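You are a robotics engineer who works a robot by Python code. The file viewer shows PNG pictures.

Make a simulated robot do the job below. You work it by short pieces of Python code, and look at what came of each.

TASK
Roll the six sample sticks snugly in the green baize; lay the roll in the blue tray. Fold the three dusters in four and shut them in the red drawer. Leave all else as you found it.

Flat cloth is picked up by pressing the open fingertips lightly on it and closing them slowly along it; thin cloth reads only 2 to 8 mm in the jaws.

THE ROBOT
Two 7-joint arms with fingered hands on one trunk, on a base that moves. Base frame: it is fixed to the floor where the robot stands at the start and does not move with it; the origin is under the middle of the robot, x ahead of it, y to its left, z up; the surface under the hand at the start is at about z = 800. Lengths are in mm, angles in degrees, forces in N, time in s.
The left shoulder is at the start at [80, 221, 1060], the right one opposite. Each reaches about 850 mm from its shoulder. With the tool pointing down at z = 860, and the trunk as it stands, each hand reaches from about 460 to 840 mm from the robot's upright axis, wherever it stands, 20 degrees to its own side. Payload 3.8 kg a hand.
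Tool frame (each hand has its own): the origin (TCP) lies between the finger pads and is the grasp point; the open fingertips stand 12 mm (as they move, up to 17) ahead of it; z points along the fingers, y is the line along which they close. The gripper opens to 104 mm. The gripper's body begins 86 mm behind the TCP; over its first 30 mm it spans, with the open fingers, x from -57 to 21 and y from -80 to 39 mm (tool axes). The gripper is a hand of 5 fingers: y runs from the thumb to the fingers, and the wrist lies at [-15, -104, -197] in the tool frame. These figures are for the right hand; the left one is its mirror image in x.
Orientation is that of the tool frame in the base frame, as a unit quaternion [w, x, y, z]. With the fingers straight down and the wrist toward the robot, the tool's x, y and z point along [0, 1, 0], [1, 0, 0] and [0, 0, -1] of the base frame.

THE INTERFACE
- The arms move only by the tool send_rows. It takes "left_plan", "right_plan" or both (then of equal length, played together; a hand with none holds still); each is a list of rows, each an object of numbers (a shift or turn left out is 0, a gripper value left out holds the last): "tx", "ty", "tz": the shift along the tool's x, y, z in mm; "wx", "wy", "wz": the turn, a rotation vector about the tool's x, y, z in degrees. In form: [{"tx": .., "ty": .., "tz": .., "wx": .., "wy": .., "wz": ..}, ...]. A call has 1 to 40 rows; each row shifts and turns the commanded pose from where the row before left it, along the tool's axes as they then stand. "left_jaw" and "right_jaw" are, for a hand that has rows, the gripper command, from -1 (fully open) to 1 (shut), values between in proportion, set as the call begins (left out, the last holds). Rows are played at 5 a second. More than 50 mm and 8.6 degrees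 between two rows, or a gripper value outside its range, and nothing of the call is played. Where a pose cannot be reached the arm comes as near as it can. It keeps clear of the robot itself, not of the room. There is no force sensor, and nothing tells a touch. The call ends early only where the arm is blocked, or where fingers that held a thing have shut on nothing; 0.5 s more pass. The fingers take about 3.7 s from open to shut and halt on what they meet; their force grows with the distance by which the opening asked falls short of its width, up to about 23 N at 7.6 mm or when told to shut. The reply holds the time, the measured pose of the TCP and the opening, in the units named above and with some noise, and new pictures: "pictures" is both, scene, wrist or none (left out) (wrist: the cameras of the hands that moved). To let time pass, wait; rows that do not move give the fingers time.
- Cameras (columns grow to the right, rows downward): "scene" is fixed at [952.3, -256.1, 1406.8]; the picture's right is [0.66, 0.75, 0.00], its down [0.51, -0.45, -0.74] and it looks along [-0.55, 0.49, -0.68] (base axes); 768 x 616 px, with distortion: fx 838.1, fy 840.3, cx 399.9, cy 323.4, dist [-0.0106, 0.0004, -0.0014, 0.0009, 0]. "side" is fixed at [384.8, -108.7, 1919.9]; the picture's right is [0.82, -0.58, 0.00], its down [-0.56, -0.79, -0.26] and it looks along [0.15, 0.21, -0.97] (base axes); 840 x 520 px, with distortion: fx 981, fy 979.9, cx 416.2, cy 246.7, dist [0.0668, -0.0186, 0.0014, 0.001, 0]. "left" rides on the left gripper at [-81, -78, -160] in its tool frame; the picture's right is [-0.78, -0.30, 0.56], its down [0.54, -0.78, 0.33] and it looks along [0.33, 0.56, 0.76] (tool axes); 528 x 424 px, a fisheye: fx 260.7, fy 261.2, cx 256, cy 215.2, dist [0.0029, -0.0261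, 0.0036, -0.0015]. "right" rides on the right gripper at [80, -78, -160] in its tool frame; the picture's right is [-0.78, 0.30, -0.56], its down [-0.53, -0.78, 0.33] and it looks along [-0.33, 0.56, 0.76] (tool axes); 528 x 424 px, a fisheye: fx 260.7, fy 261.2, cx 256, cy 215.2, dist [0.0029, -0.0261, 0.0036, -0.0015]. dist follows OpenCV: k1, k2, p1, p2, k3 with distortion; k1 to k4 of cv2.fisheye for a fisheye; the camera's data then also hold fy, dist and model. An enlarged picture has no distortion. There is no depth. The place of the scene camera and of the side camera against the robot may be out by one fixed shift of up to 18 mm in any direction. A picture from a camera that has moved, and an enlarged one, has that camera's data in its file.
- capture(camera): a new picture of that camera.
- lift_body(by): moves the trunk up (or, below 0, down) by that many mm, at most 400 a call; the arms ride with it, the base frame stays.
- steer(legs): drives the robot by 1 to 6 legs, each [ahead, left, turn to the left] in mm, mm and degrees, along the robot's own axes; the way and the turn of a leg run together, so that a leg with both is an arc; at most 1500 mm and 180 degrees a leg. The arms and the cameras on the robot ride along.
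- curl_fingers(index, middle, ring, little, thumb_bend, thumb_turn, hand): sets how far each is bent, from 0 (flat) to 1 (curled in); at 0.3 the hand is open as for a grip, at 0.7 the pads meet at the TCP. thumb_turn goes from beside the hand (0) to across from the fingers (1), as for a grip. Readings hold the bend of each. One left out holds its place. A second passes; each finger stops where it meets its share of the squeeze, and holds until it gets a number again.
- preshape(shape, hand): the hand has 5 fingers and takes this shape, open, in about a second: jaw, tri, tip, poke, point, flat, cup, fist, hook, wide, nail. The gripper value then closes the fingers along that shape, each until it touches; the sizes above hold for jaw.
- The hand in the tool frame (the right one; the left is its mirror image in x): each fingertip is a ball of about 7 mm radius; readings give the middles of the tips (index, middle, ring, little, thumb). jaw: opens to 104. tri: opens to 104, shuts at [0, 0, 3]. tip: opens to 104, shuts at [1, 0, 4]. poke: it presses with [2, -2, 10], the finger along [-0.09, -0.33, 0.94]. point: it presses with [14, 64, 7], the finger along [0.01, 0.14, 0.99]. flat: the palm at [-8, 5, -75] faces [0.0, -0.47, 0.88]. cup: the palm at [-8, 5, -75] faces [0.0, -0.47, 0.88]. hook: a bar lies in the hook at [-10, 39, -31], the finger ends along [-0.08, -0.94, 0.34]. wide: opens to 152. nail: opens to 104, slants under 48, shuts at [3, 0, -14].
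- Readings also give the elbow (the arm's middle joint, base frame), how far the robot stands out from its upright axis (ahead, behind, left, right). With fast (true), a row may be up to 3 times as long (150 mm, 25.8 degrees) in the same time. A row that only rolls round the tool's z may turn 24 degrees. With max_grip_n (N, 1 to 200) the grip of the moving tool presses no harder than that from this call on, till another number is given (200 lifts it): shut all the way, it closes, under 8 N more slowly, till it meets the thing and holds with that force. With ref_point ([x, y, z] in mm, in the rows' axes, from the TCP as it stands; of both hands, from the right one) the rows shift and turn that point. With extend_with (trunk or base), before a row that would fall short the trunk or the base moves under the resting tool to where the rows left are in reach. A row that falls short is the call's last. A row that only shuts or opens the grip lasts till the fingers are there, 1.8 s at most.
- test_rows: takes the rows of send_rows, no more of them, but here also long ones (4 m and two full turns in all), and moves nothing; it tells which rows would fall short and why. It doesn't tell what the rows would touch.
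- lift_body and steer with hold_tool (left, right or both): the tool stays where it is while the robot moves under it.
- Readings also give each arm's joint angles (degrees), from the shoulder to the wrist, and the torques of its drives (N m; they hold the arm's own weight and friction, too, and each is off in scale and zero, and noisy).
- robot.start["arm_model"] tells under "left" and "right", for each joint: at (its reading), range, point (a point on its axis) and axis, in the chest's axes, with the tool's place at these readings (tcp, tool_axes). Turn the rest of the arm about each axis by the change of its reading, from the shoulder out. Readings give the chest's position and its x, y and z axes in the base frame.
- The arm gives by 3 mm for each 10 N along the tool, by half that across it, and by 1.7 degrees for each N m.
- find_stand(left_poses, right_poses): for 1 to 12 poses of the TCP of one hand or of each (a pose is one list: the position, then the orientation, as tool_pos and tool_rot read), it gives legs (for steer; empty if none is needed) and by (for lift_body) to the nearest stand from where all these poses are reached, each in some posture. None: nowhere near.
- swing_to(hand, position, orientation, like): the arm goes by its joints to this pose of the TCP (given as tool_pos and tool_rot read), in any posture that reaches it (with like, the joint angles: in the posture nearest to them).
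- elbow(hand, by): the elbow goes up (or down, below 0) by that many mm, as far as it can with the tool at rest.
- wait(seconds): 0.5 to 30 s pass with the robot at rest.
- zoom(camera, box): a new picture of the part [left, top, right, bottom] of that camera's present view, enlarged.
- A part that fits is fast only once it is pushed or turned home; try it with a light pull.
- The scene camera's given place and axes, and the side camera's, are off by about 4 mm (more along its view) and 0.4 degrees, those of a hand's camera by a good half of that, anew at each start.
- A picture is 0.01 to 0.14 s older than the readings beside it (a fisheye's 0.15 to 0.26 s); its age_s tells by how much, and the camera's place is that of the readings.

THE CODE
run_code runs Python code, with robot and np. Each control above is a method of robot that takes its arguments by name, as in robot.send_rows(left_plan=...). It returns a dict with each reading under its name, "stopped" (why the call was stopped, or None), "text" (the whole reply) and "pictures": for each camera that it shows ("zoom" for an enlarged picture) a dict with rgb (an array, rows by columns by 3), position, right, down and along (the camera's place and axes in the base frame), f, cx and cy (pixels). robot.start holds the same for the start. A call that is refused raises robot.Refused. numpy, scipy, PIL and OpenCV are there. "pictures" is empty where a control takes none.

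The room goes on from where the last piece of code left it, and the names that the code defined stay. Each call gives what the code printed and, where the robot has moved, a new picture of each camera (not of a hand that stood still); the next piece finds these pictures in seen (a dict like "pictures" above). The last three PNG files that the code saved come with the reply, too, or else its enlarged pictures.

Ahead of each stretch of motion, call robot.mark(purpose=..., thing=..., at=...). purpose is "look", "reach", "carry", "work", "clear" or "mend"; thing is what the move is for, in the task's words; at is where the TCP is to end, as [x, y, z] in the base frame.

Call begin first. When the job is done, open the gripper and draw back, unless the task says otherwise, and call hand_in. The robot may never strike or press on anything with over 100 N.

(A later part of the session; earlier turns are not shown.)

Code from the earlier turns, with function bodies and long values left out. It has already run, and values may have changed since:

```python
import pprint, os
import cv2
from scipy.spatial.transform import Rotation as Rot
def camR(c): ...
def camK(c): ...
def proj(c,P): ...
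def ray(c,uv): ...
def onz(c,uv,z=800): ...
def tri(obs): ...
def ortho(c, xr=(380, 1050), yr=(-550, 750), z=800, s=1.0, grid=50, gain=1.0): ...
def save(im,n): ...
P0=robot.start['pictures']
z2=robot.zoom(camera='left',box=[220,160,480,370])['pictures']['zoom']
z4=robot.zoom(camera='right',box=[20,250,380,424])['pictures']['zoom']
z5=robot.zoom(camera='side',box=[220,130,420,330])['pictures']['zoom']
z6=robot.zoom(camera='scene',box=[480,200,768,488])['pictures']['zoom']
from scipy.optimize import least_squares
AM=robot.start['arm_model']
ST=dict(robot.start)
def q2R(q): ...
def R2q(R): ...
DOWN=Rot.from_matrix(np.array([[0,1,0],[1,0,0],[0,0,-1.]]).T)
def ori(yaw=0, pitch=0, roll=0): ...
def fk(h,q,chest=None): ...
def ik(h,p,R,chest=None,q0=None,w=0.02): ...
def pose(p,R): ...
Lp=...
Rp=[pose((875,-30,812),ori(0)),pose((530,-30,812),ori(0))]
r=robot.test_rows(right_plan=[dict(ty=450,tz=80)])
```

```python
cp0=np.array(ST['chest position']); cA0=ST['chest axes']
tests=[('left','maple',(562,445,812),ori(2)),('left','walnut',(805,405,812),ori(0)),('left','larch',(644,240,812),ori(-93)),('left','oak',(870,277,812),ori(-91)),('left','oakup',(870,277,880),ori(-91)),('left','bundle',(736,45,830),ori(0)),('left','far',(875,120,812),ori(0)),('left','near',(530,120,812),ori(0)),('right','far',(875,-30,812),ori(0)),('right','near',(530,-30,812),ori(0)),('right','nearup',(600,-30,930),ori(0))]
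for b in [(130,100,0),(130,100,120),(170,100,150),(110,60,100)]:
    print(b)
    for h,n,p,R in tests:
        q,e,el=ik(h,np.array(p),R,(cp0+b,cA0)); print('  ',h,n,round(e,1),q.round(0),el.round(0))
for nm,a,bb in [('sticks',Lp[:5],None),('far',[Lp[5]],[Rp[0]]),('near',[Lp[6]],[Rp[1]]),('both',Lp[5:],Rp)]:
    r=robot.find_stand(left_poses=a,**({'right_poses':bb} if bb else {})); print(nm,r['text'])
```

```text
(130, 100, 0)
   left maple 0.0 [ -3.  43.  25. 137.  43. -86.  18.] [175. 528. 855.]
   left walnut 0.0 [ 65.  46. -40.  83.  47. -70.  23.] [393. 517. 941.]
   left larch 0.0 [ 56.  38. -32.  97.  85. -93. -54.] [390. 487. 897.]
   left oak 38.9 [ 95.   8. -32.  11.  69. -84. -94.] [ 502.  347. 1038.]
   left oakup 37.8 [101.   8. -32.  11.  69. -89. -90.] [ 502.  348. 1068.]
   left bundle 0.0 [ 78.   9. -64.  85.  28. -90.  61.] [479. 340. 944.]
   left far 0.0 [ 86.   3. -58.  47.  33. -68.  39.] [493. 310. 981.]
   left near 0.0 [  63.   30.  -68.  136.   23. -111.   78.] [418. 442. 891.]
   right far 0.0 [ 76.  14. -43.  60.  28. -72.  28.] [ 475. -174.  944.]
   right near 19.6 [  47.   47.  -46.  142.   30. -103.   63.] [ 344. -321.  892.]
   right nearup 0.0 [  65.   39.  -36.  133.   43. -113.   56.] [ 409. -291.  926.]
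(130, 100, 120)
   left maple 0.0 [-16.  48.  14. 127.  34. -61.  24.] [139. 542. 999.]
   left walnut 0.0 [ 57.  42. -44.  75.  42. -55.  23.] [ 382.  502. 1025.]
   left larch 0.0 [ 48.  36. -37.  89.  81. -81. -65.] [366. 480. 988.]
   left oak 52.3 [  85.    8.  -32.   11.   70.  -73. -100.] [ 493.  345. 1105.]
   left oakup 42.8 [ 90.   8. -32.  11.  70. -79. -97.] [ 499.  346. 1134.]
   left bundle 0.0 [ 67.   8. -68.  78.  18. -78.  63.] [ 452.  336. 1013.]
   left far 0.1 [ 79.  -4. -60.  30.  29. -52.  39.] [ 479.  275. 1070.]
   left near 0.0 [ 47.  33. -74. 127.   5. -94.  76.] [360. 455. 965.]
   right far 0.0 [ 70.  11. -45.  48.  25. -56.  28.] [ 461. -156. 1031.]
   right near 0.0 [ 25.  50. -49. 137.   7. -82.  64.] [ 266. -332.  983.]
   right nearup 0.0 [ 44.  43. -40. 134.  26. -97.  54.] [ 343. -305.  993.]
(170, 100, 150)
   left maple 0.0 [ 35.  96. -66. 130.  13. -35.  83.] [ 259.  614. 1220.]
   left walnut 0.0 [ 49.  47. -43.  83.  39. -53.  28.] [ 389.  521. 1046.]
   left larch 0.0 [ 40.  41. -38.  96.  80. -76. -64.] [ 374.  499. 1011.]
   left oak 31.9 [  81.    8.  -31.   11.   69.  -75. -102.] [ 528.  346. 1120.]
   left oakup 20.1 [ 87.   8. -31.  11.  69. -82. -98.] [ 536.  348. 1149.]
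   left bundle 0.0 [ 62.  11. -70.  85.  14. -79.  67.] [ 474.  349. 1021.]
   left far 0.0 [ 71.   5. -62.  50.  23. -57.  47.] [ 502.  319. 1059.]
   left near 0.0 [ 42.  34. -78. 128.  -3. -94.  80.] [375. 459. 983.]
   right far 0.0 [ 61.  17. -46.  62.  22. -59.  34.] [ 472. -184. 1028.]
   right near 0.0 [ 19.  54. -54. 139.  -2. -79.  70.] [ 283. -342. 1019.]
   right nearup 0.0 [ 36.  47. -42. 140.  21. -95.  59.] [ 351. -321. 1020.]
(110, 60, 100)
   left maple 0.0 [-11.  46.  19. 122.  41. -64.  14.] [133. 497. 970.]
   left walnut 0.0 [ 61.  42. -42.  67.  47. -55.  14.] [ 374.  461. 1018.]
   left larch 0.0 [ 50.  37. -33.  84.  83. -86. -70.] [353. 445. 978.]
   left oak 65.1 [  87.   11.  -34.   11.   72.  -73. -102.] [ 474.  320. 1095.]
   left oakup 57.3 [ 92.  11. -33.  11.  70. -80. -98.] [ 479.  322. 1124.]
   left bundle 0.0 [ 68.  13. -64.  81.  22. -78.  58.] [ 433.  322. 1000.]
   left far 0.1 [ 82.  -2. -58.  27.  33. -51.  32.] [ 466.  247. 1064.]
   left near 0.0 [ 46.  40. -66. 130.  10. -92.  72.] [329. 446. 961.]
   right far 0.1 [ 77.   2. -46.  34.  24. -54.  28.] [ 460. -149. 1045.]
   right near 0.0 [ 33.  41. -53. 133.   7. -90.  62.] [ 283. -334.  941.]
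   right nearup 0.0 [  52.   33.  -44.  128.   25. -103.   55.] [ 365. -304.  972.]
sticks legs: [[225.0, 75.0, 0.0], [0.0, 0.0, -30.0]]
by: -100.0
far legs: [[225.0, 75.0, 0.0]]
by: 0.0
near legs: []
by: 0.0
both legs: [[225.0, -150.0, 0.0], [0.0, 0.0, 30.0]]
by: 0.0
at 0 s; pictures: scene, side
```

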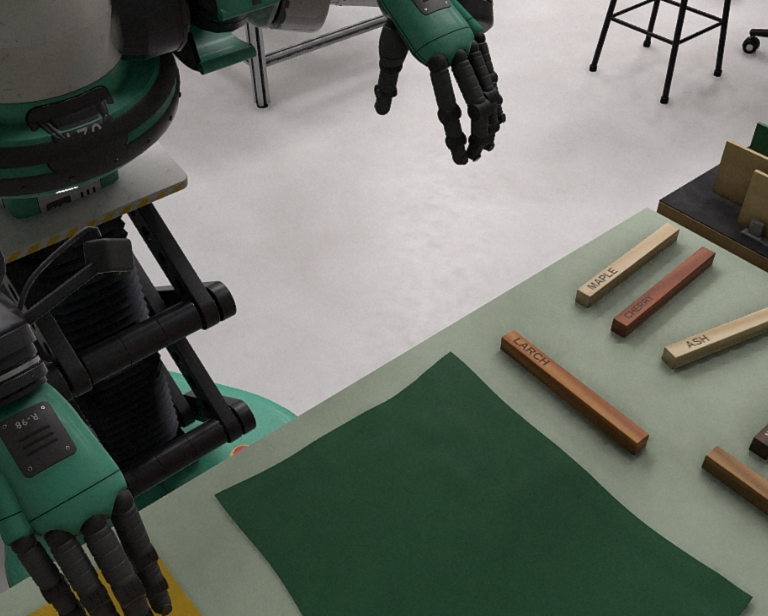

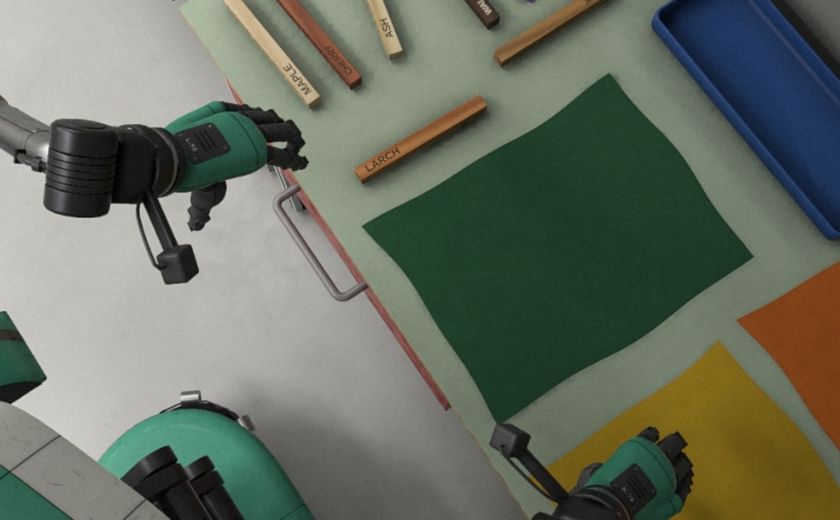

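```python
TIPS=[]
def upd(r):
    for k,v in r.items():
        if k not in('pictures','text'): ST[k]=v
    for h in('left','right'):
        if h+'_fingertips' in r: TIPS.append((h,r[h+'_shape'],r[h+'_width'],np.array(r[h+'_fingertips'])))
    if r.get('stopped'): print('STOPPED',r['stopped'])
    return r
robot.mark(purpose='reach',thing='sample sticks',at=[590,340,1140])
r=upd(robot.lift_body(by=130)); print(r['text'])
r=upd(robot.steer(legs=[[170,110,0]])); print(r['text'])
```

```text
time_s: 2.2
left_tool_pos: [417.7, 230.3, 1137.5]
left_tool_rot: [0.002, 0.708, 0.706, -0.001]
left_width: 103.8
left_shape: jaw
left_bend: [0.3, 0.3, 0.3, 0.3, 0.3, 0.97]
left_fingertips: [[-6.5, 57.8, 2.9], [10.8, 58.4, 3.7], [26.5, 59.6, 0.0], [43.0, 56.7, -19.4], [0.4, -59.1, 1.9]]
left_joint angles: [58.5, 60.1, -22.8, 132.0, 65.9, -105.7, 49.0]
left_joint torques: [8.68, 3.11, 6.21, -0.27, -0.48, 0.37, -0.01]
left_elbow: [176.0, 469.1, 1133.9]
right_tool_pos: [561.9, -197.5, 1021.9]
right_tool_rot: [-0.001, 0.707, 0.708, 0.001]
right_width: 103.8
right_shape: jaw
right_bend: [0.3, 0.3, 0.3, 0.3, 0.3, 0.97]
right_fingertips: [[5.3, 58.4, 3.3], [-10.8, 58.8, 3.5], [-28.5, 59.0, -0.7], [-42.9, 56.7, -18.9], [0.1, -58.8, 2.0]]
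right_joint angles: [48.7, 32.9, -26.8, 105.7, 32.6, -95.3, 30.9]
right_joint torques: [10.01, 1.68, 6.02, 2.16, -0.64, 0.62, -0.08]
right_elbow: [227.9, -367.9, 1039.8]
trunk travel left (down, up): [-278.0, 179.0]
robot x, y, heading: [1.3, -1.2, 0.1]
stands out: [640.0, 330.0, 550.0, 450.0]
chest position: [-4.5, 0.1, 1206.9]
chest axes: [[0.9964, -0.0001, -0.0852], [0.0001, 1.0, 0.0], [0.0852, 0.0, 0.9964]]
time_s: 4.4
left_tool_pos: [587.7, 335.3, 1139.8]
left_tool_rot: [0.003, 0.71, 0.705, 0.001]
left_width: 103.8
left_shape: jaw
left_bend: [0.3, 0.3, 0.3, 0.3, 0.3, 0.97]
left_fingertips: [[-6.5, 57.8, 2.9], [10.8, 58.4, 3.7], [26.5, 59.6, 0.0], [43.0, 56.7, -19.4], [0.4, -59.1, 1.9]]
left_joint angles: [58.6, 60.1, -22.8, 132.0, 65.9, -105.8, 49.0]
left_joint torques: [7.98, 3.98, 5.96, 0.31, -0.68, 0.55, 0.11]
left_elbow: [350.1, 576.0, 1133.9]
right_tool_pos: [730.1, -93.4, 1024.5]
right_tool_rot: [0.0, 0.709, 0.705, 0.002]
right_width: 103.8
right_shape: jaw
right_bend: [0.3, 0.3, 0.3, 0.3, 0.3, 0.97]
right_fingertips: [[5.3, 58.4, 3.3], [-10.8, 58.8, 3.5], [-28.5, 59.0, -0.7], [-42.9, 56.7, -18.9], [0.1, -58.8, 2.0]]
right_joint angles: [48.9, 32.8, -26.8, 105.7, 32.6, -95.4, 30.9]
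right_joint torques: [9.67, 1.84, 6.14, 2.05, -0.65, 0.84, -0.06]
right_elbow: [398.0, -261.0, 1040.9]
trunk travel left (down, up): [-279.0, 178.0]
robot x, y, heading: [172.6, 108.8, -0.1]
stands out: [640.0, 370.0, 550.0, 450.0]
chest position: [164.0, 107.7, 1207.1]
chest axes: [[0.9965, -0.0062, -0.0831], [0.0063, 1.0, 0.0008], [0.0831, -0.0013, 0.9965]]
at 4 s; pictures: scene, right, left, side
```

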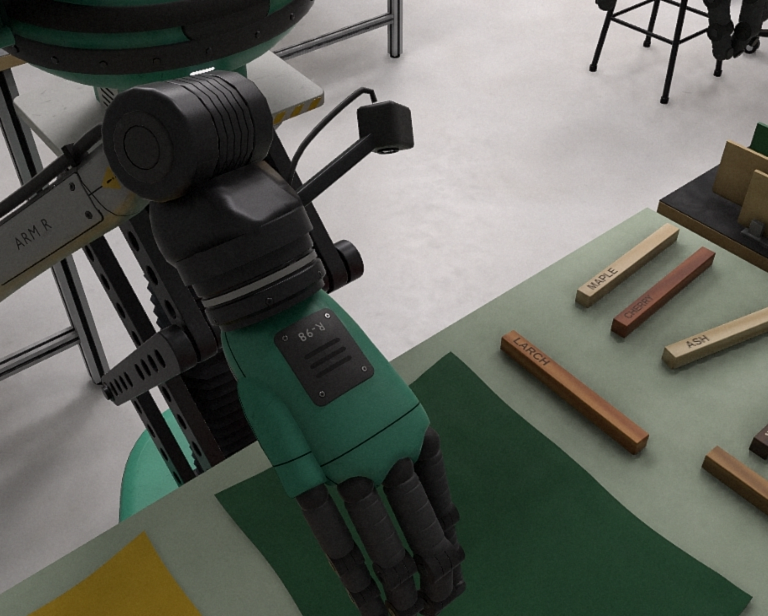

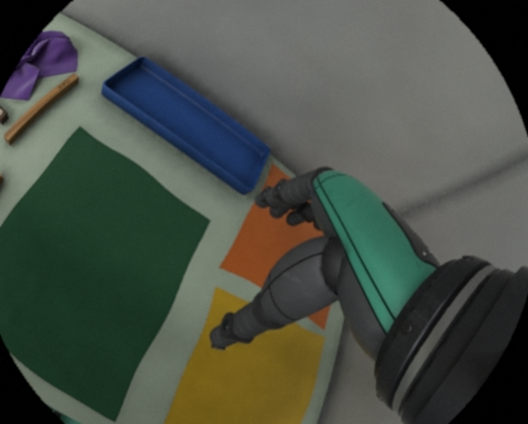

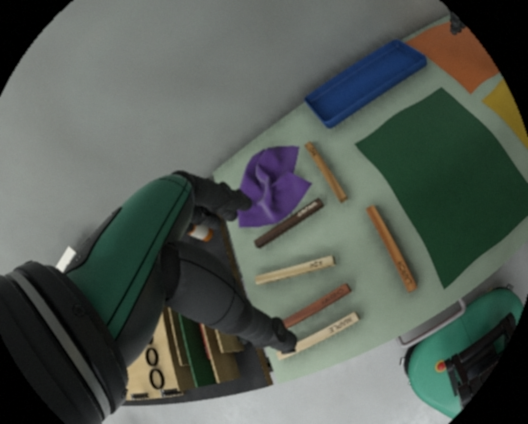

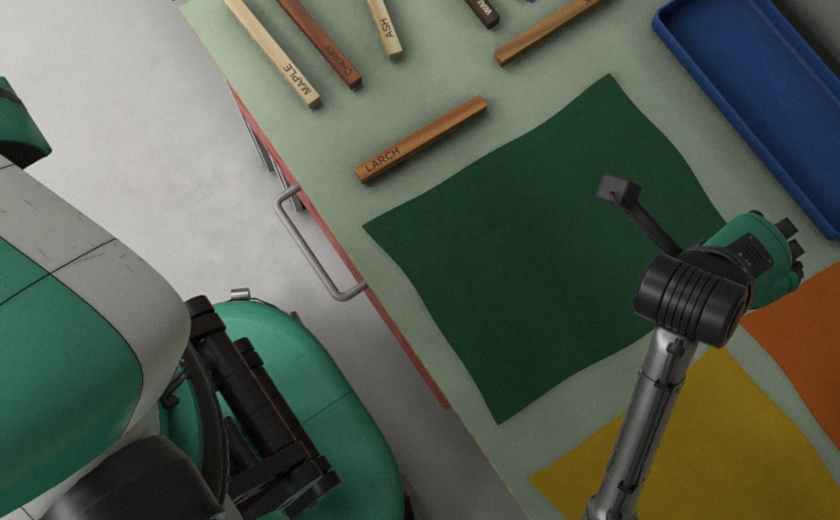

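```python
P1=dict(seen)
zl=robot.zoom(camera='left',box=[215,130,445,370])['pictures']['zoom']
zr=robot.zoom(camera='right',box=[0,20,280,250])['pictures']['zoom']
save(ortho(zl,xr=(480,1130),yr=(150,600),z=815,s=1.6,gain=1.2),'a.png')
save(ortho(P1['side'],xr=(480,1130),yr=(150,600),z=815,s=1.6,gain=1.2),'b.png')
save(ortho(P1['right'],xr=(480,1130),yr=(-500,450),z=800,s=1.2,gain=1.2),'c.png')
```

```text
at 4 s; pictures: a.png, b.png, c.png
```

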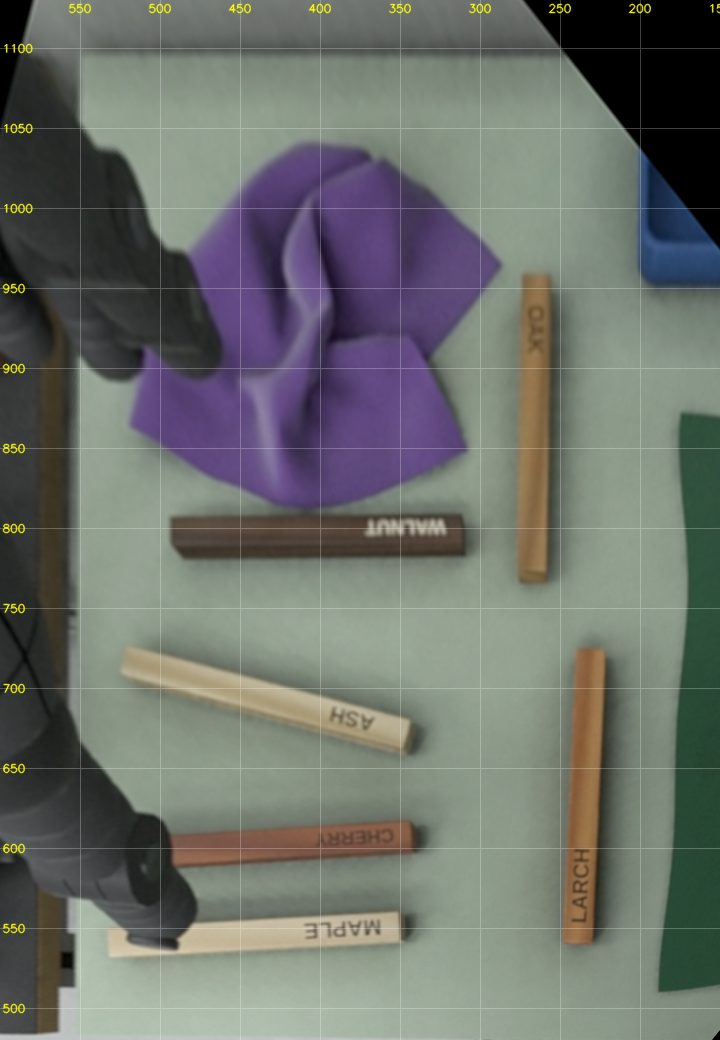

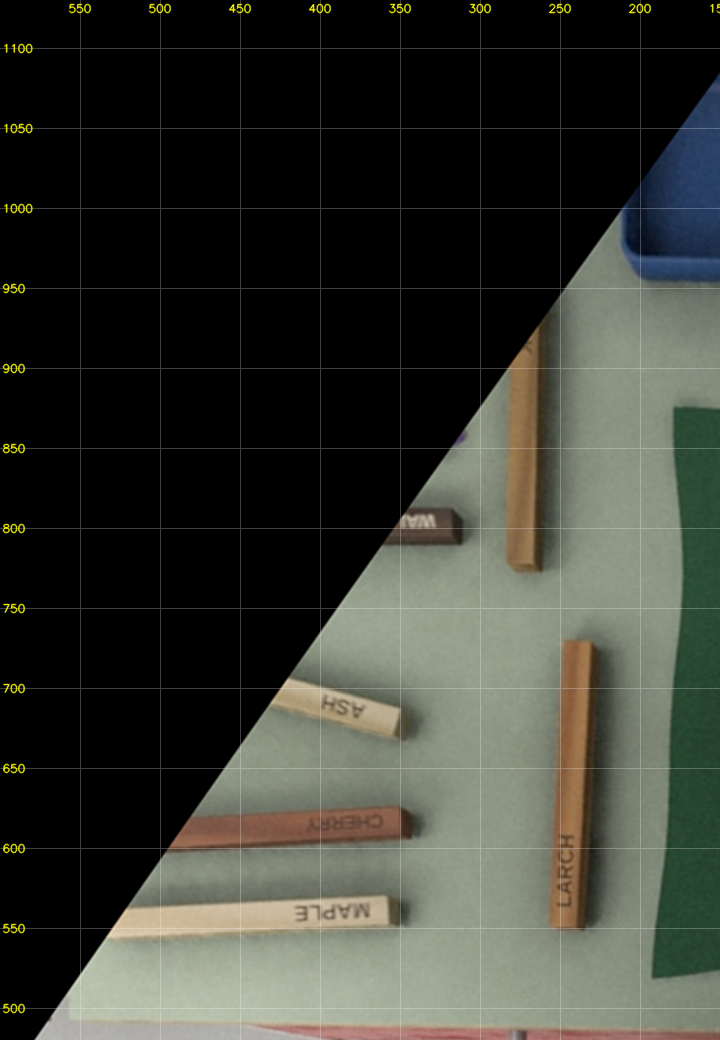

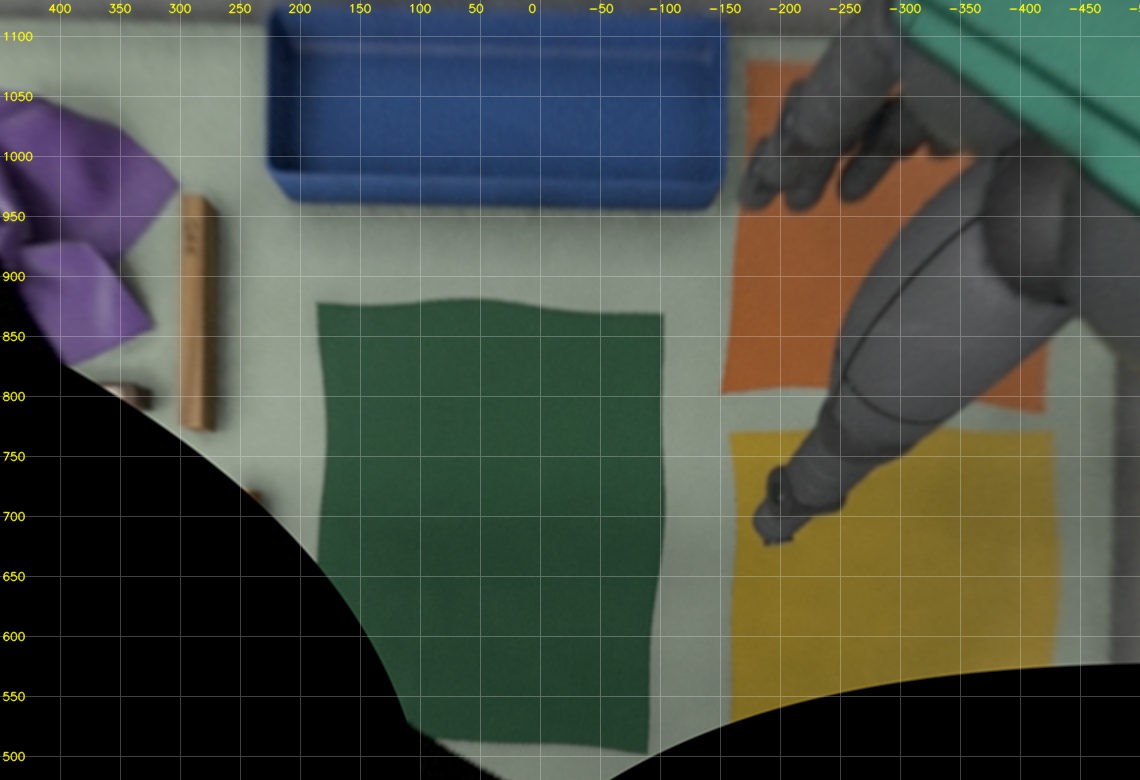

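```python
import time
def corner(c,xy,z=800,R=22,s=3):
    im=ortho(c,(xy[0]-R,xy[0]+R),(xy[1]-R,xy[1]+R),z,s,grid=0).astype(np.float32)
    px=im.reshape(-1,3); m=px.mean(0); u,sv,vt=np.linalg.svd(px-m,full_matrices=False); g=((px-m)@vt[0]).reshape(im.shape[:2])
    lo,hi=np.percentile(g,[4,96]); th=(lo+hi)/2; M=g>th
    if M.mean()>0.5: M=~M
    cs,_=cv2.findContours(M.astype(np.uint8),cv2.RETR_EXTERNAL,cv2.CHAIN_APPROX_NONE); C=max(cs,key=cv2.contourArea)[:,0].astype(float)
    n=im.shape[0]; C=C[(C.min(1)>1)&(C.max(1)<n-2)]
    cen=np.array(np.nonzero(M)[::-1]).mean(1); d=np.array([n/2,n/2])-cen; d=np.sign(d)/np.sqrt(2)
    k=C[np.argmax(C@d)]; side=(C-k)@np.array([-d[1],d[0]]); dist=np.linalg.norm(C-k,axis=1)
    A=[];b=[]
    for sel in((side>0)&(dist>3*s),(side<0)&(dist>3*s)):
        Q=C[sel]; mu=Q.mean(0); nn=np.linalg.svd(Q-mu)[2][1]; A.append(nn); b.append(nn@mu)
    k=np.linalg.solve(A,b)+0.5*d*1.4
    return np.array([xy[0]+R-k[1]/s,xy[1]+R-k[0]/s,z])
G=dict(NL=(518,194),NR=(510,-89),FL=(882,181),FR=(875,-101),YFL=(777,-156),ONL=(808,-150),YNL=(507,-155))
views=dict(side=P0['side'],side1=P1['side'],scene=P0['scene'],scene1=P1['scene'],l0=P0['left'],r0=P0['right'],l1=P1['left'],r1=P1['right'])
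vis=dict(side=['FR','YFL','ONL'],side1=['NL','NR','FL','YNL'],scene=['NL','NR'],scene1=['YNL'],l0=['NL','NR','FL','FR','YFL','ONL','YNL'],r0=['NR','FL','FR','YFL','ONL','YNL'],l1=['NL','FL','FR','YFL','ONL'],r1=['NR','FL','FR','YFL','ONL'])
OBS=[]
for v,ks in vis.items():
    for k in ks:
        try:
            p=corner(views[v],G[k]); p=corner(views[v],p[:2],R=18); print(v,k,p[:2]); OBS.append((v,k,proj(views[v],p)))
        except Exception as e: print(v,k,'fail',e)
```

```text
side FR [874.7 -99. ]
side YFL [ 777.7 -151.2]
side ONL [ 808.4 -144.2]
side1 NL [520.1 197.4]
side1 NR [513.  -84.4]
side1 FL [883.2 183.7]
side1 YNL [ 505.6 -148.9]
scene NL [523.8 193.4]
scene NR [515. -87.]
scene1 YNL [ 507.2 -151.2]
l0 NL [514.8 191.6]
l0 NR [509.5 -97.3]
l0 FL [894.9 179.3]
code11:14: RuntimeWarning: Mean of empty slice.
  Q=C[sel]; mu=Q.mean(0); nn=np.linalg.svd(Q-mu)[2][1]; A.append(nn); b.append(nn@mu)
numpy/_core/_methods.py:136: RuntimeWarning: invalid value encountered in divide
  ret = um.true_divide(
l0 FR fail arange: cannot compute length
l0 YFL [ 783.6 -166.7]
l0 ONL [ 816.7 -158.4]
l0 YNL [ 502.5 -163.3]
r0 NR [504.7 -88. ]
r0 FL [891.3 195.2]
r0 FR [ 874.2 -100.8]
r0 YFL [ 774.5 -155.3]
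r0 ONL [ 805.7 -147.1]
r0 YNL [ 497.1 -153.9]
l1 NL [511.1 186.8]
l1 FL [886.1 172.7]
l1 FR [ 877.1 -116.9]
l1 YFL [ 777.5 -170.3]
l1 ONL [ 810.3 -163.2]
r1 NR [nan nan]
r1 FL [878.6 186.7]
r1 FR [ 869.1 -102.9]
r1 YFL [ 769.9 -156.7]
r1 ONL [ 802.3 -149.5]
at 4 s; pictures: none, as the robot has not moved
```

```python
OBS=[o for o in OBS if np.all(np.isfinite(o[2]))]
keys=list(G)
def adj(c,dp,dr_cam=None,dp_cam=None):
    c=dict(c); R=camR(c); U,_,Vt=np.linalg.svd(R); R=U@Vt
    p=np.asarray(c['position'],float)+dp
    if dp_cam is not None: p=p+np.asarray(dp_cam)@R
    if dr_cam is not None: R=Rot.from_rotvec(np.radians(dr_cam)).as_matrix()@R
    c['position']=p; c['right'],c['down'],c['along']=R; return c
def unpack(x):
    return dict(z=x[0],sh=x[1:4],side=x[4:10],scene=x[10:16],l=x[16:22],r=x[22:28],arm=dict(zip(['l0','r0','l1','r1'],x[28:52].reshape(4,6))),pts=x[52:].reshape(-1,2))
def mk(v,U):
    if v.startswith('side'): return adj(views[v],U['sh'],U['side'][3:],U['side'][:3])
    if v.startswith('scene'): return adj(views[v],U['sh'],U['scene'][3:],U['scene'][:3])
    k=U[v[0]]; return adj(views[v],U['arm'][v][:3],k[3:]+U['arm'][v][3:],k[:3])
def res(x):
    U=unpack(x); cs={v:mk(v,U) for v in views}; r=[]
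    for v,k,uv in OBS: r+=list((proj(cs[v],np.r_[U['pts'][keys.index(k)],U['z']])-uv)/0.4)
    r+=[(U['z']-800)/10]+list(U['sh']/9)
    for k in('side','scene'): r+=list(U[k]/[2,2,4,.25,.25,.25])
    for k in'lr': r+=list(U[k]/[1.3,1.3,2,.15,.15,.15])
    for a in U['arm'].values(): r+=list(a/[2,2,2,.25,.25,.25])
    return np.array(r)
x0=np.r_[800,np.zeros(51),np.array([G[k] for k in keys]).ravel()]
sol=least_squares(res,x0); U=unpack(sol.x); sd=np.sqrt(np.diag(np.linalg.inv(sol.jac.T@sol.jac)))
np.set_printoptions(precision=2)
print(sol.cost,sd[0]); pprint.pprint(U); print(sol.fun[:2*len(OBS)].reshape(-1,2).T)
np.set_printoptions(precision=1)
```

```text
16.068226548124116 2.539853448935976
{'arm': {'l0': array([ 0.45,  0.08,  0.42,  0.12, -0.23, -0.14]),
         'l1': array([ 0.07,  0.76, -1.57,  0.15, -0.01, -0.13]),
         'r0': array([-0.7 ,  0.5 ,  1.44,  0.21, -0.46,  0.22]),
         'r1': array([ 0.64, -1.04, -0.98,  0.07, -0.13,  0.03])},
 'l': array([-0.07,  0.19,  1.44,  0.1 , -0.09, -0.1 ]),
 'pts': array([[ 509.6 ,  190.66],
       [ 503.34,  -91.72],
       [ 874.25,  177.58],
       [ 865.63, -105.52],
       [ 768.47, -158.26],
       [ 799.67, -150.87],
       [ 495.99, -156.26]]),
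 'r': array([ 0.28,  0.07, -0.2 ,  0.1 , -0.21,  0.09]),
 'scene': array([ 0.15, -0.22,  0.04, -0.18,  0.08,  0.31]),
 'sh': array([-9.35, -6.16,  8.12]),
 'side': array([-0.07,  0.59, -1.67,  0.02,  0.01,  0.1 ]),
 'z': np.float64(807.1026809096226)}
[[-0.4  -0.32  0.06 -0.4   0.26  0.81  0.02 -0.24  0.23 -0.02 -0.64 -0.    0.17 -0.28  0.79  0.43 -0.44 -0.2   0.48 -0.16  0.96 -0.15 -0.32 -0.31 -0.13  0.31
   0.62  0.24  0.15  0.34 -0.54]
 [ 0.01  0.51 -0.68  0.46  0.21 -0.37 -0.08 -0.37  0.12  0.17 -0.44 -0.37  1.   -0.01 -0.07  0.04  0.25  1.5  -0.17 -0.49 -0.43 -0.08 -0.73  0.98 -0.16 -0.24
   0.36  0.24 -0.05 -0.34  0.26]]
at 4 s; pictures: none, as the robot has not moved
```

```python
from scipy.spatial.transform import Slerp
TZ=807.
CAL=U
def cal(name,c):
    if name in('side','scene'): return adj(c,CAL['sh'],CAL[name][3:],CAL[name][:3])
    k=CAL[name[0]]; return adj(c,np.zeros(3),k[3:],k[:3])
def cap(name): return cal(name,robot.capture(camera=name)['pictures'][name])
def zoom(name,box): return cal(name,robot.zoom(camera=name,box=[int(b) for b in box])['pictures']['zoom'])
def zoomat(name,P,half=60):
    c=cap(name); u,v=proj(c,np.array(P,float)); H,W=c['rgb'].shape[:2]; hx=half*W/H if name in('side','scene') else half
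    u=np.clip(u,hx,W-hx); v=np.clip(v,half,H-half)
    return zoom(name,[u-hx,v-half,u+hx,v+half])
def meas(h): return np.array(ST[h+'_tool_pos'],float),q2R(ST[h+'_tool_rot'])
CMD={}
def sync(hs=('left','right')):
    for h in hs: CMD[h]=meas(h)
def dense(start,wps,blend):
    P=[np.array(start[0],float)]+[np.array(w[0],float) for w in wps]; Rs=[start[1]]
    for w in wps: Rs.append(w[1] if len(w)>1 and w[1] is not None else Rs[-1])
    n=len(P)-1; sl=Slerp(np.arange(n+1),Rot.concatenate(Rs)); P=np.array(P)
    L=np.linalg.norm(np.diff(P,axis=0),axis=1)+1e-6
    at=lambda u: np.array([np.interp(u,np.arange(n+1),P[:,k]) for k in range(3)]).T
    us=np.linspace(0,n,n*60+1); Q=at(us)
    for i in range(1,n):
        b=blend[i-1] if isinstance(blend,(list,tuple)) else blend
        if b<=0: continue
        a0=min(0.5,b/L[i-1]); a1=min(0.5,b/L[i]); m=(us>i-a0)&(us<i+a1)
        t=np.where(us[m]<i,0.5*(us[m]-(i-a0))/a0,0.5+0.5*(us[m]-i)/a1)[:,None]
        Q[m]=(1-t)**2*at(i-a0)+2*t*(1-t)*P[i]+t**2*at(i+a1)
    return us,Q,sl
def timing(ds,v0,v1,acc=0.35):
    # ds: step lengths in rows at full speed; returns time at each sample
    s=np.r_[0,np.cumsum(ds)]; v=np.minimum(1,np.minimum(np.sqrt(v0**2+2*acc*s),np.sqrt(v1**2+2*acc*(s[-1]-s))))
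    return np.r_[0,np.cumsum(ds/np.maximum(0.5*(v[1:]+v[:-1]),1e-3))]
def plan(W,v=42,w=7.5,blend=40,v0=0.2,v1=0.1,n=None,acc=0.3):
    D={h:dense(CMD[h],W[h],blend) for h in W}; same=len({len(W[h]) for h in W})==1
    ds={h:np.maximum(np.linalg.norm(np.diff(Q,axis=0),axis=1)/v,np.degrees((sl(us[:-1]).inv()*sl(us[1:])).magnitude())/w)+1e-6 for h,(us,Q,sl) in D.items()}
    if same:
        m=np.max(list(ds.values()),0); ds={h:m for h in ds}
    T={h:timing(ds[h],v0,v1,acc) for h in W}
    N=max(n or 1,int(np.ceil(max(t[-1] for t in T.values())))); out={}
    for h,(us,Q,sl) in D.items():
        u=np.clip(np.interp(np.linspace(0,T[h][-1],N+1)[1:],T[h],us),0,us[-1])
        out[h]=[(np.array([np.interp(x,us,Q[:,k]) for k in range(3)]),sl(x)) for x in u]
    return out
def rows(start,ps):
    p,R=start; o=[]
    for q,S in ps:
        t=R.inv().apply(q-p); r=np.degrees((R.inv()*S).as_rotvec())
        o.append(dict(zip(['tx','ty','tz','wx','wy','wz'],[round(float(a),3) for a in np.r_[t,r]]))); p,R=q,S
    return o
def jaw(wd): return float(np.clip(1-2*wd/104,-1,1))
def show(h):
    p,R=meas(h); e=(R*CMD[h][1].inv()).as_rotvec()
    print(h,'pos',p,'err',p-CMD[h][0],np.degrees(e),'w',ST[h+'_width'],'q',np.array(ST[h+'_joint angles']).round(0),'elb',ST[h+'_elbow'],'tau',ST[h+'_joint torques'])
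def play(PS,lw=None,rw=None,quiet=False,**kw):
    N=len(next(iter(PS.values())))
    for i in range(0,N,40):
        a={h+'_plan':rows(CMD[h],PS[h][i:i+40]) for h in PS}
        if i==0:
            if lw is not None: a['left_jaw']=jaw(lw)
            if rw is not None: a['right_jaw']=jaw(rw)
        r=upd(robot.send_rows(**a,**kw))
        for h in PS: CMD[h]=PS[h][i:i+40][-1]
        extra=[l for l in r['text'].split('\n') if l.split(':')[0] not in r]
        if extra: print('\n'.join(extra))
        if r.get('stopped'): break
    if not quiet:
        for h in PS: show(h)
    return r
def go(L=None,R=None,lw=None,rw=None,test=False,hold=0,send={},**kw):
    W={h:x for h,x in(('left',L),('right',R)) if x is not None}; PS=plan(W,**kw)
    for h in PS: PS[h]+= [PS[h][-1]]*hold
    if test:
        t=robot.test_rows(**{h+'_plan':rows(CMD[h],PS[h][:40]) for h in PS})['text']; print(len(next(iter(PS.values()))),t); return t
    return play(PS,lw,rw,**send)
def tips(h):
    p,R=meas(h); return p+R.apply(np.array(ST[h+'_fingertips']))
def mark(p,t,at): robot.mark(purpose=p,thing=t,at=[float(a) for a in at])
sync()
Lw=[((560,420,960),ori(2)),((547,437,868),ori(2))]; Rw=[((660,-220,1000),ori(20)),((640,-260,980),ori(30))]
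t=go(Lw,Rw,test=True)
if 'short' not in t:
    mark('reach','maple sample stick',(547,437,868)); r=go(Lw,Rw,lw=38,rw=50); print(ST['left_fingertips'],ST['right_fingertips'])
```

```text
10 every row is in reach
left fingertips at the last pose, as now bent (base frame): [[606.0, 433.0, 864.0], [607.0, 450.0, 863.0], [607.0, 466.0, 867.0], [603.0, 482.0, 886.0], [489.0, 435.0, 865.0]]
right fingertips at the last pose, as now bent (base frame): [[689.0, -225.0, 977.0], [698.0, -239.0, 976.0], [706.0, -254.0, 980.0], [712.0, -268.0, 999.0], [590.0, -289.0, 978.0]]
left pos [547.8 437.1 866.6] err [ 0.8  0.1 -1.4] [ 0.1  0.1 -0.1] w 36.8 q [ 20. 100. -48. 134.  31. -40.  73.] elb [220.3, 621.0, 1234.8] tau [4.59, 9.34, 6.55, 1.3, -0.39, 0.15, -0.04]
right pos [ 641.3 -259.6  979.1] err [ 1.3  0.4 -0.9] [-0.3  0.  -0.1] w 49.9 q [ 14.  56.   8. 108.  72. -80. -17.] elb [255.8, -357.1, 1050.0] tau [6.73, 7.74, 6.76, 1.56, 0.14, 0.72, -0.03]
[[-6.0, 26.5, 3.9], [11.1, 25.9, 3.3], [27.2, 26.7, -0.3], [41.8, 28.8, -11.9], [0.1, -27.1, 2.6]] [[5.7, 31.4, 3.6], [-11.3, 32.2, 4.2], [-26.8, 33.2, 0.0], [-42.5, 33.2, -11.9], [0.5, -32.6, 2.6]]
at 7 s; pictures: scene, right, left, side
```

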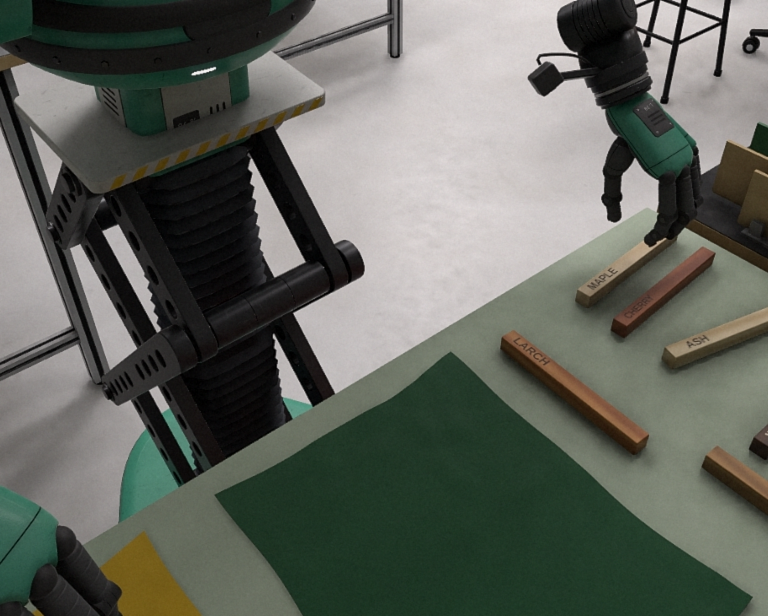

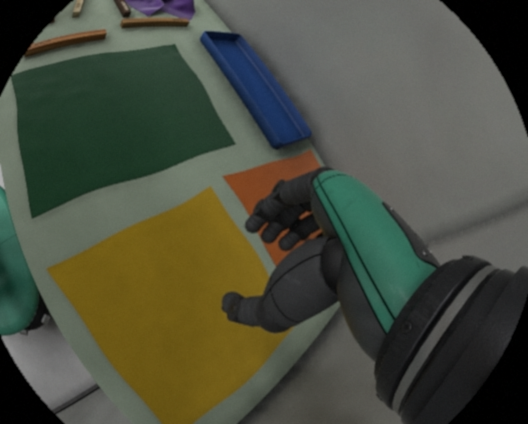

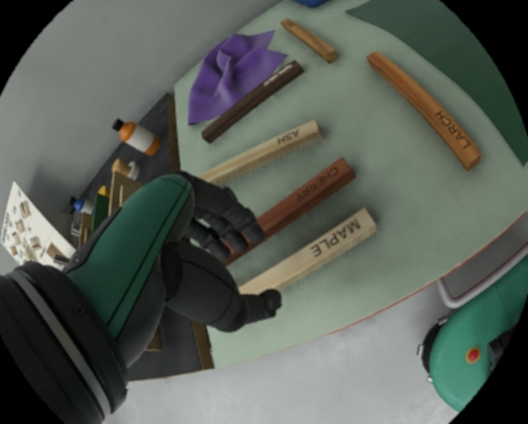

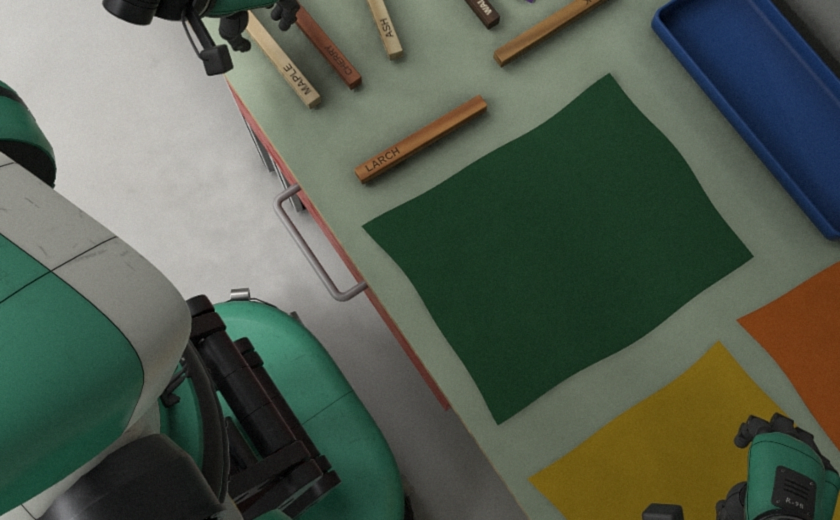

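```python
def overlay(c,pts,col=(255,0,0),rad=7):
    im=np.ascontiguousarray(c['rgb']).copy()
    for p in pts:
        u=proj(c,np.array(p,float)); d=(np.array(p)-c['position'])@c['along']
        if abs(u[0])<5000: cv2.circle(im,(int(u[0]*16),int(u[1]*16)),int(16*rad*c['f']/d),col,1,cv2.LINE_AA,4)
    return im
T=tips('left')
a=zoomat('scene',T.mean(0),60); b=zoomat('side',T.mean(0),50)
save(np.hstack([overlay(a,T)[:520],overlay(b,T)[:520]]),'a.png')
cl=cap('left'); zl2=zoom('left',[200,50,500,330])
sd_=cal('side',P1['side']); sc_=cal('scene',P1['scene'])
kw=dict(xr=(490,830),yr=(200,550),z=823,s=1.6,gain=1.2,grid=25)
save(np.hstack([ortho(zl2,**kw),ortho(sd_,**kw),ortho(cal('left',zl),**kw)]),'b.png')
save(overlay(zoom('left',[170,150,350,330]),T),'c.png')
```

```text
Traceback (most recent call last):
  File "code14", line 10, in <module>
    save(np.hstack([overlay(a,T)[:520],overlay(b,T)[:520]]),'a.png')
         ~~~~~~~~~^^^^^^^^^^^^^^^^^^^^^^^^^^^^^^^^^^^^^^^^^
ValueError: all the input array dimensions except for the concatenation axis must match exactly, but along dimension 0, the array at index 0 has size 520 and the array at index 1 has size 519
at 7 s; pictures: 028_zoom.png, 030_zoom.png
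```

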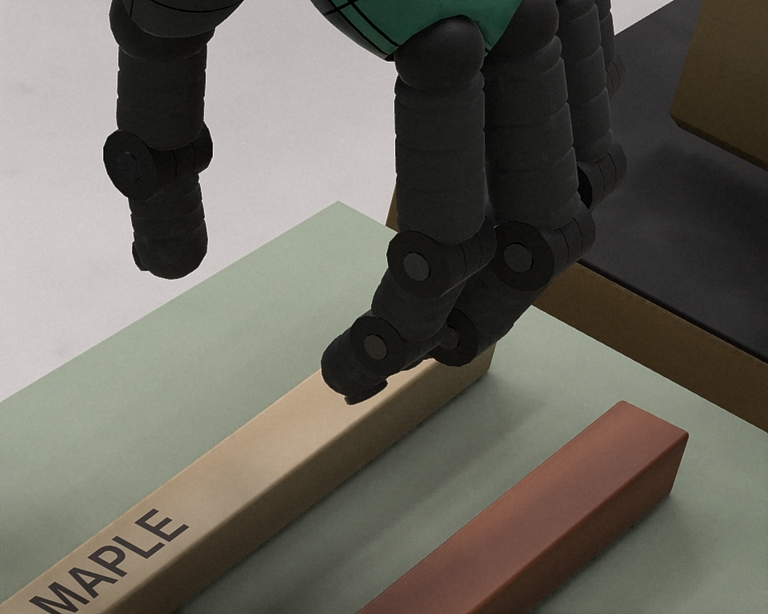

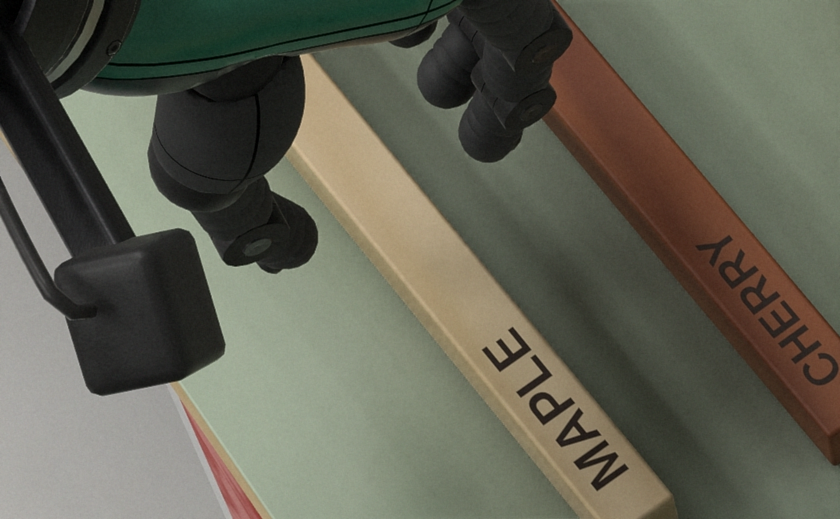

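```python
def hcat(*ims):
    H=max(i.shape[0] for i in ims); return np.hstack([np.pad(i,((0,H-i.shape[0]),(0,4),(0,0))) for i in ims])
def bright(im,g=1.5): return (255*(im/255.)**(1/g)).astype(np.uint8)
save(bright(hcat(overlay(a,T),overlay(b,T))),'a.png')
cl=cap('left'); zl2=zoom('left',[200,50,500,330])
sd_=cal('side',P1['side']); sc_=cal('scene',P1['scene'])
kw=dict(xr=(490,830),yr=(200,550),z=823,s=1.6,gain=1.2,grid=25)
save(hcat(ortho(zl2,**kw),ortho(sd_,**kw),ortho(cal('left',zl),**kw)),'b.png')
save(bright(overlay(zoom('left',[170,150,350,330]),T)),'c.png')
```

```text
at 7 s; pictures: a.png, b.png, c.png
```

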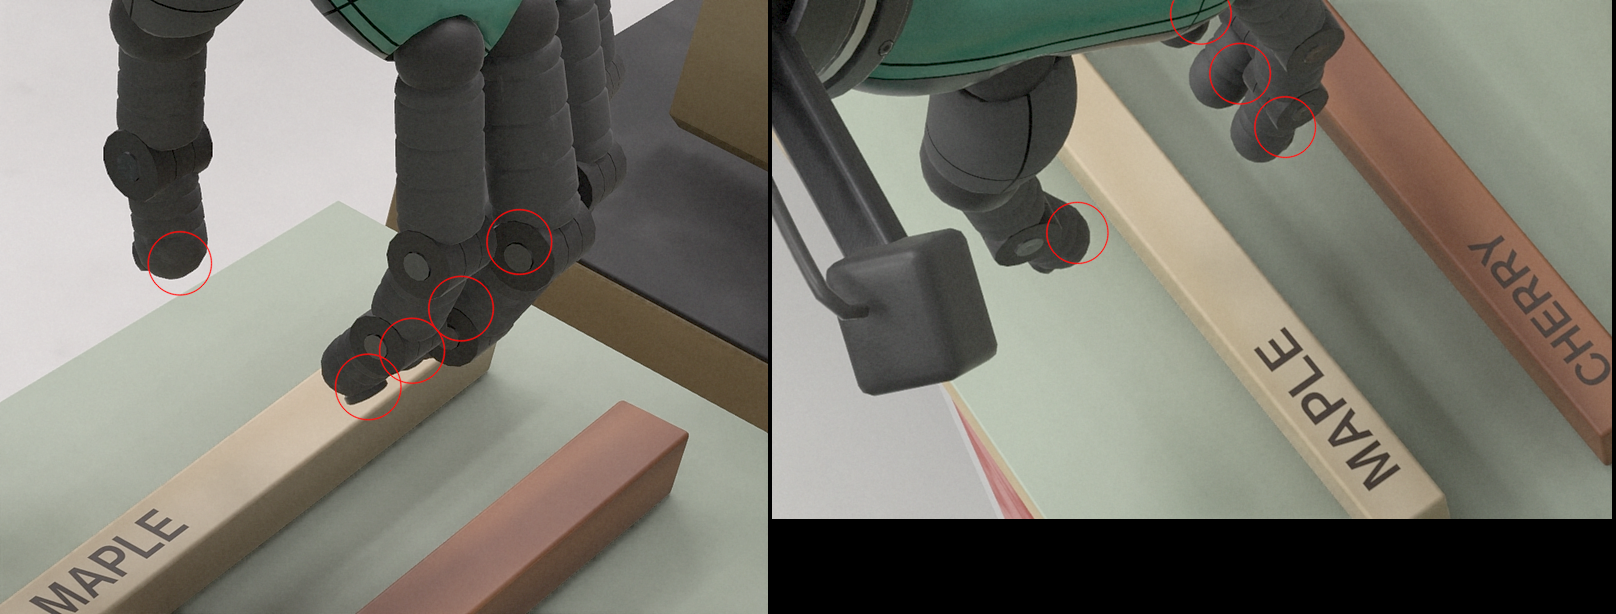

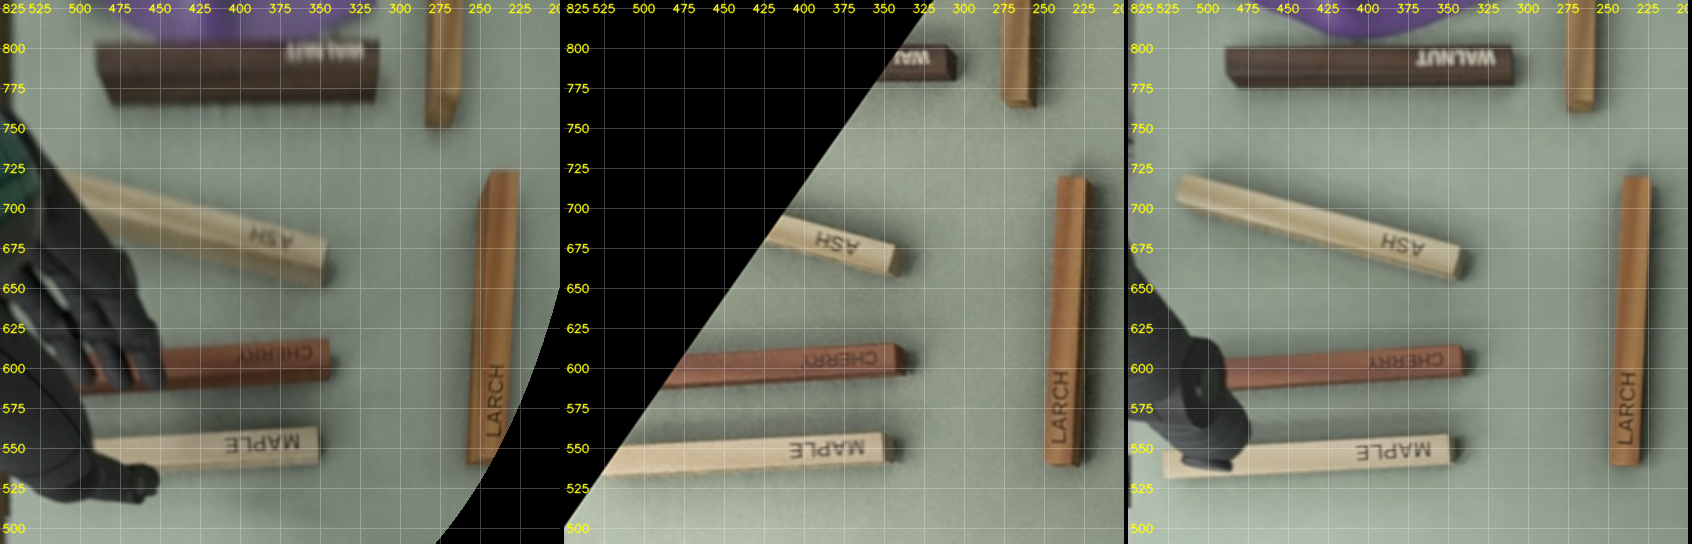

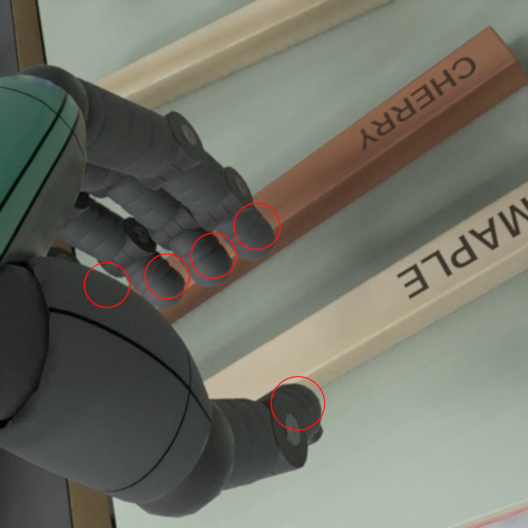

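```python
for i,ua,ub in[(4,(173,247),(288,236)),(0,(351,368),(489,133))]:
    X,e=tri([(a,ua),(b,ub)]); print(X,e,X-T[i])
zs=zoom('side',[280,20,510,200]); zc=cal('scene',z6)
save(hcat(zs['rgb'],zl2['rgb']),'a.png')
```

```text
[517.1 437.4 865.7] [0.5, 0.5] [-3.6  1.1  1.7]
[568.9 433.2 863.8] [0.0, 0.0] [-5.6  1.2  1.2]
at 7 s; pictures: a.png
```

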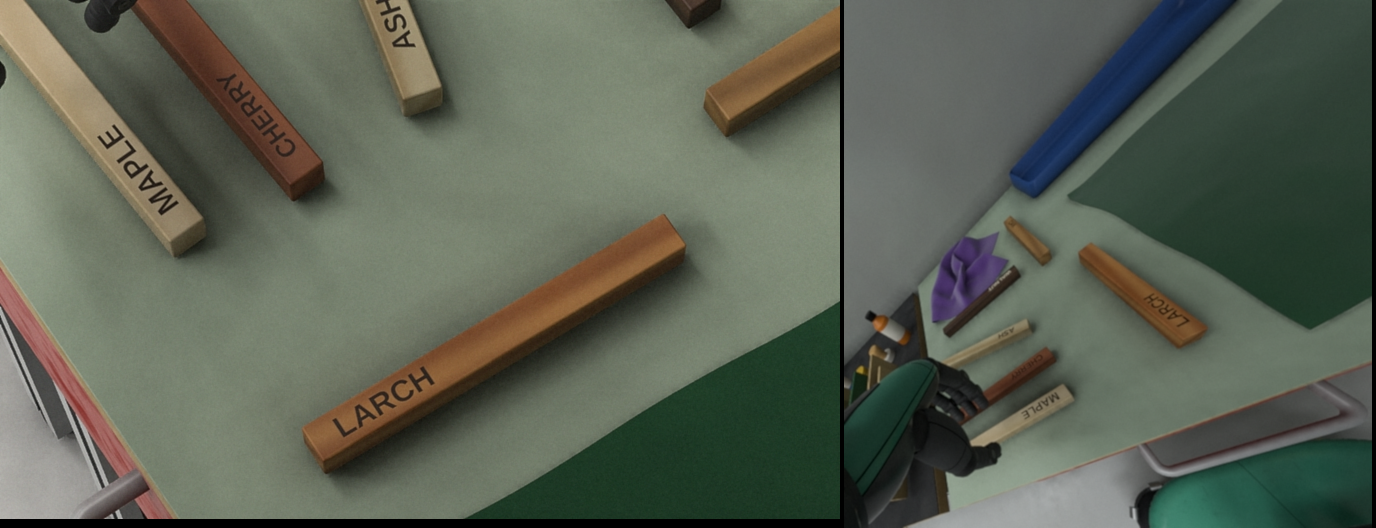

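```python
print(tri([(zs,(170,241)),(zc,(283,190))]),tri([(zs,(204,219)),(zc,(309,203))]),tri([(zs,(303,429)),(zc,(147,276))]),tri([(zs,(686,242)),(zc,(410,518))]))
def grip(lw=None,rw=None,n=1,**kw):
    PS={h:[CMD[h]]*n for h,x in(('left',lw),('right',rw)) if x is not None}
    return play(PS,lw,rw,**kw)
mark('reach','maple sample stick',(551,438,819))
r=go([((550.5,438,845),),((550.5,438,819.5),)],lw=32,v=25)
r=grip(lw=0,max_grip_n=12); print(ST['left_fingertips'])
T=tips('left'); save(bright(hcat(zoomat('scene',T.mean(0),60)['rgb'],zoom('left',[170,150,350,330])['rgb'])),'a.png')
```

```text
(array([543.1, 350.4, 823. ]), [0.0, 0.0]) (array([560.1, 349.6, 825.5]), [0.2, 0.2]) (array([541.9, 249.1, 823.5]), [0.3, 0.3]) (array([719.5, 224.1, 823.1]), [1.2, 1.2])
left pos [551.3 438.1 817.6] err [ 0.8  0.1 -1.9] [ 0.1  0.2 -0.1] w 31.6 q [ 17.  92. -51. 128.  23. -40.  74.] elb [230.2, 621.8, 1192.9] tau [4.15, 8.85, 6.32, 1.86, -0.56, 0.25, 0.02]
left pos [551.4 438.  818.1] err [ 0.9  0.  -1.4] [ 0.1  0.1 -0.1] w 12.2 q [ 17.  92. -51. 128.  23. -40.  74.] elb [230.0, 622.2, 1194.0] tau [4.61, 9.51, 5.75, 2.04, -0.43, 0.22, 0.06]
[[-6.1, 12.8, 3.6], [11.4, 13.2, 2.9], [28.3, 11.3, 0.1], [42.2, 9.5, -11.9], [-0.6, -15.1, 3.5]]
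at 10 s; pictures: scene, left, side, a.png
```

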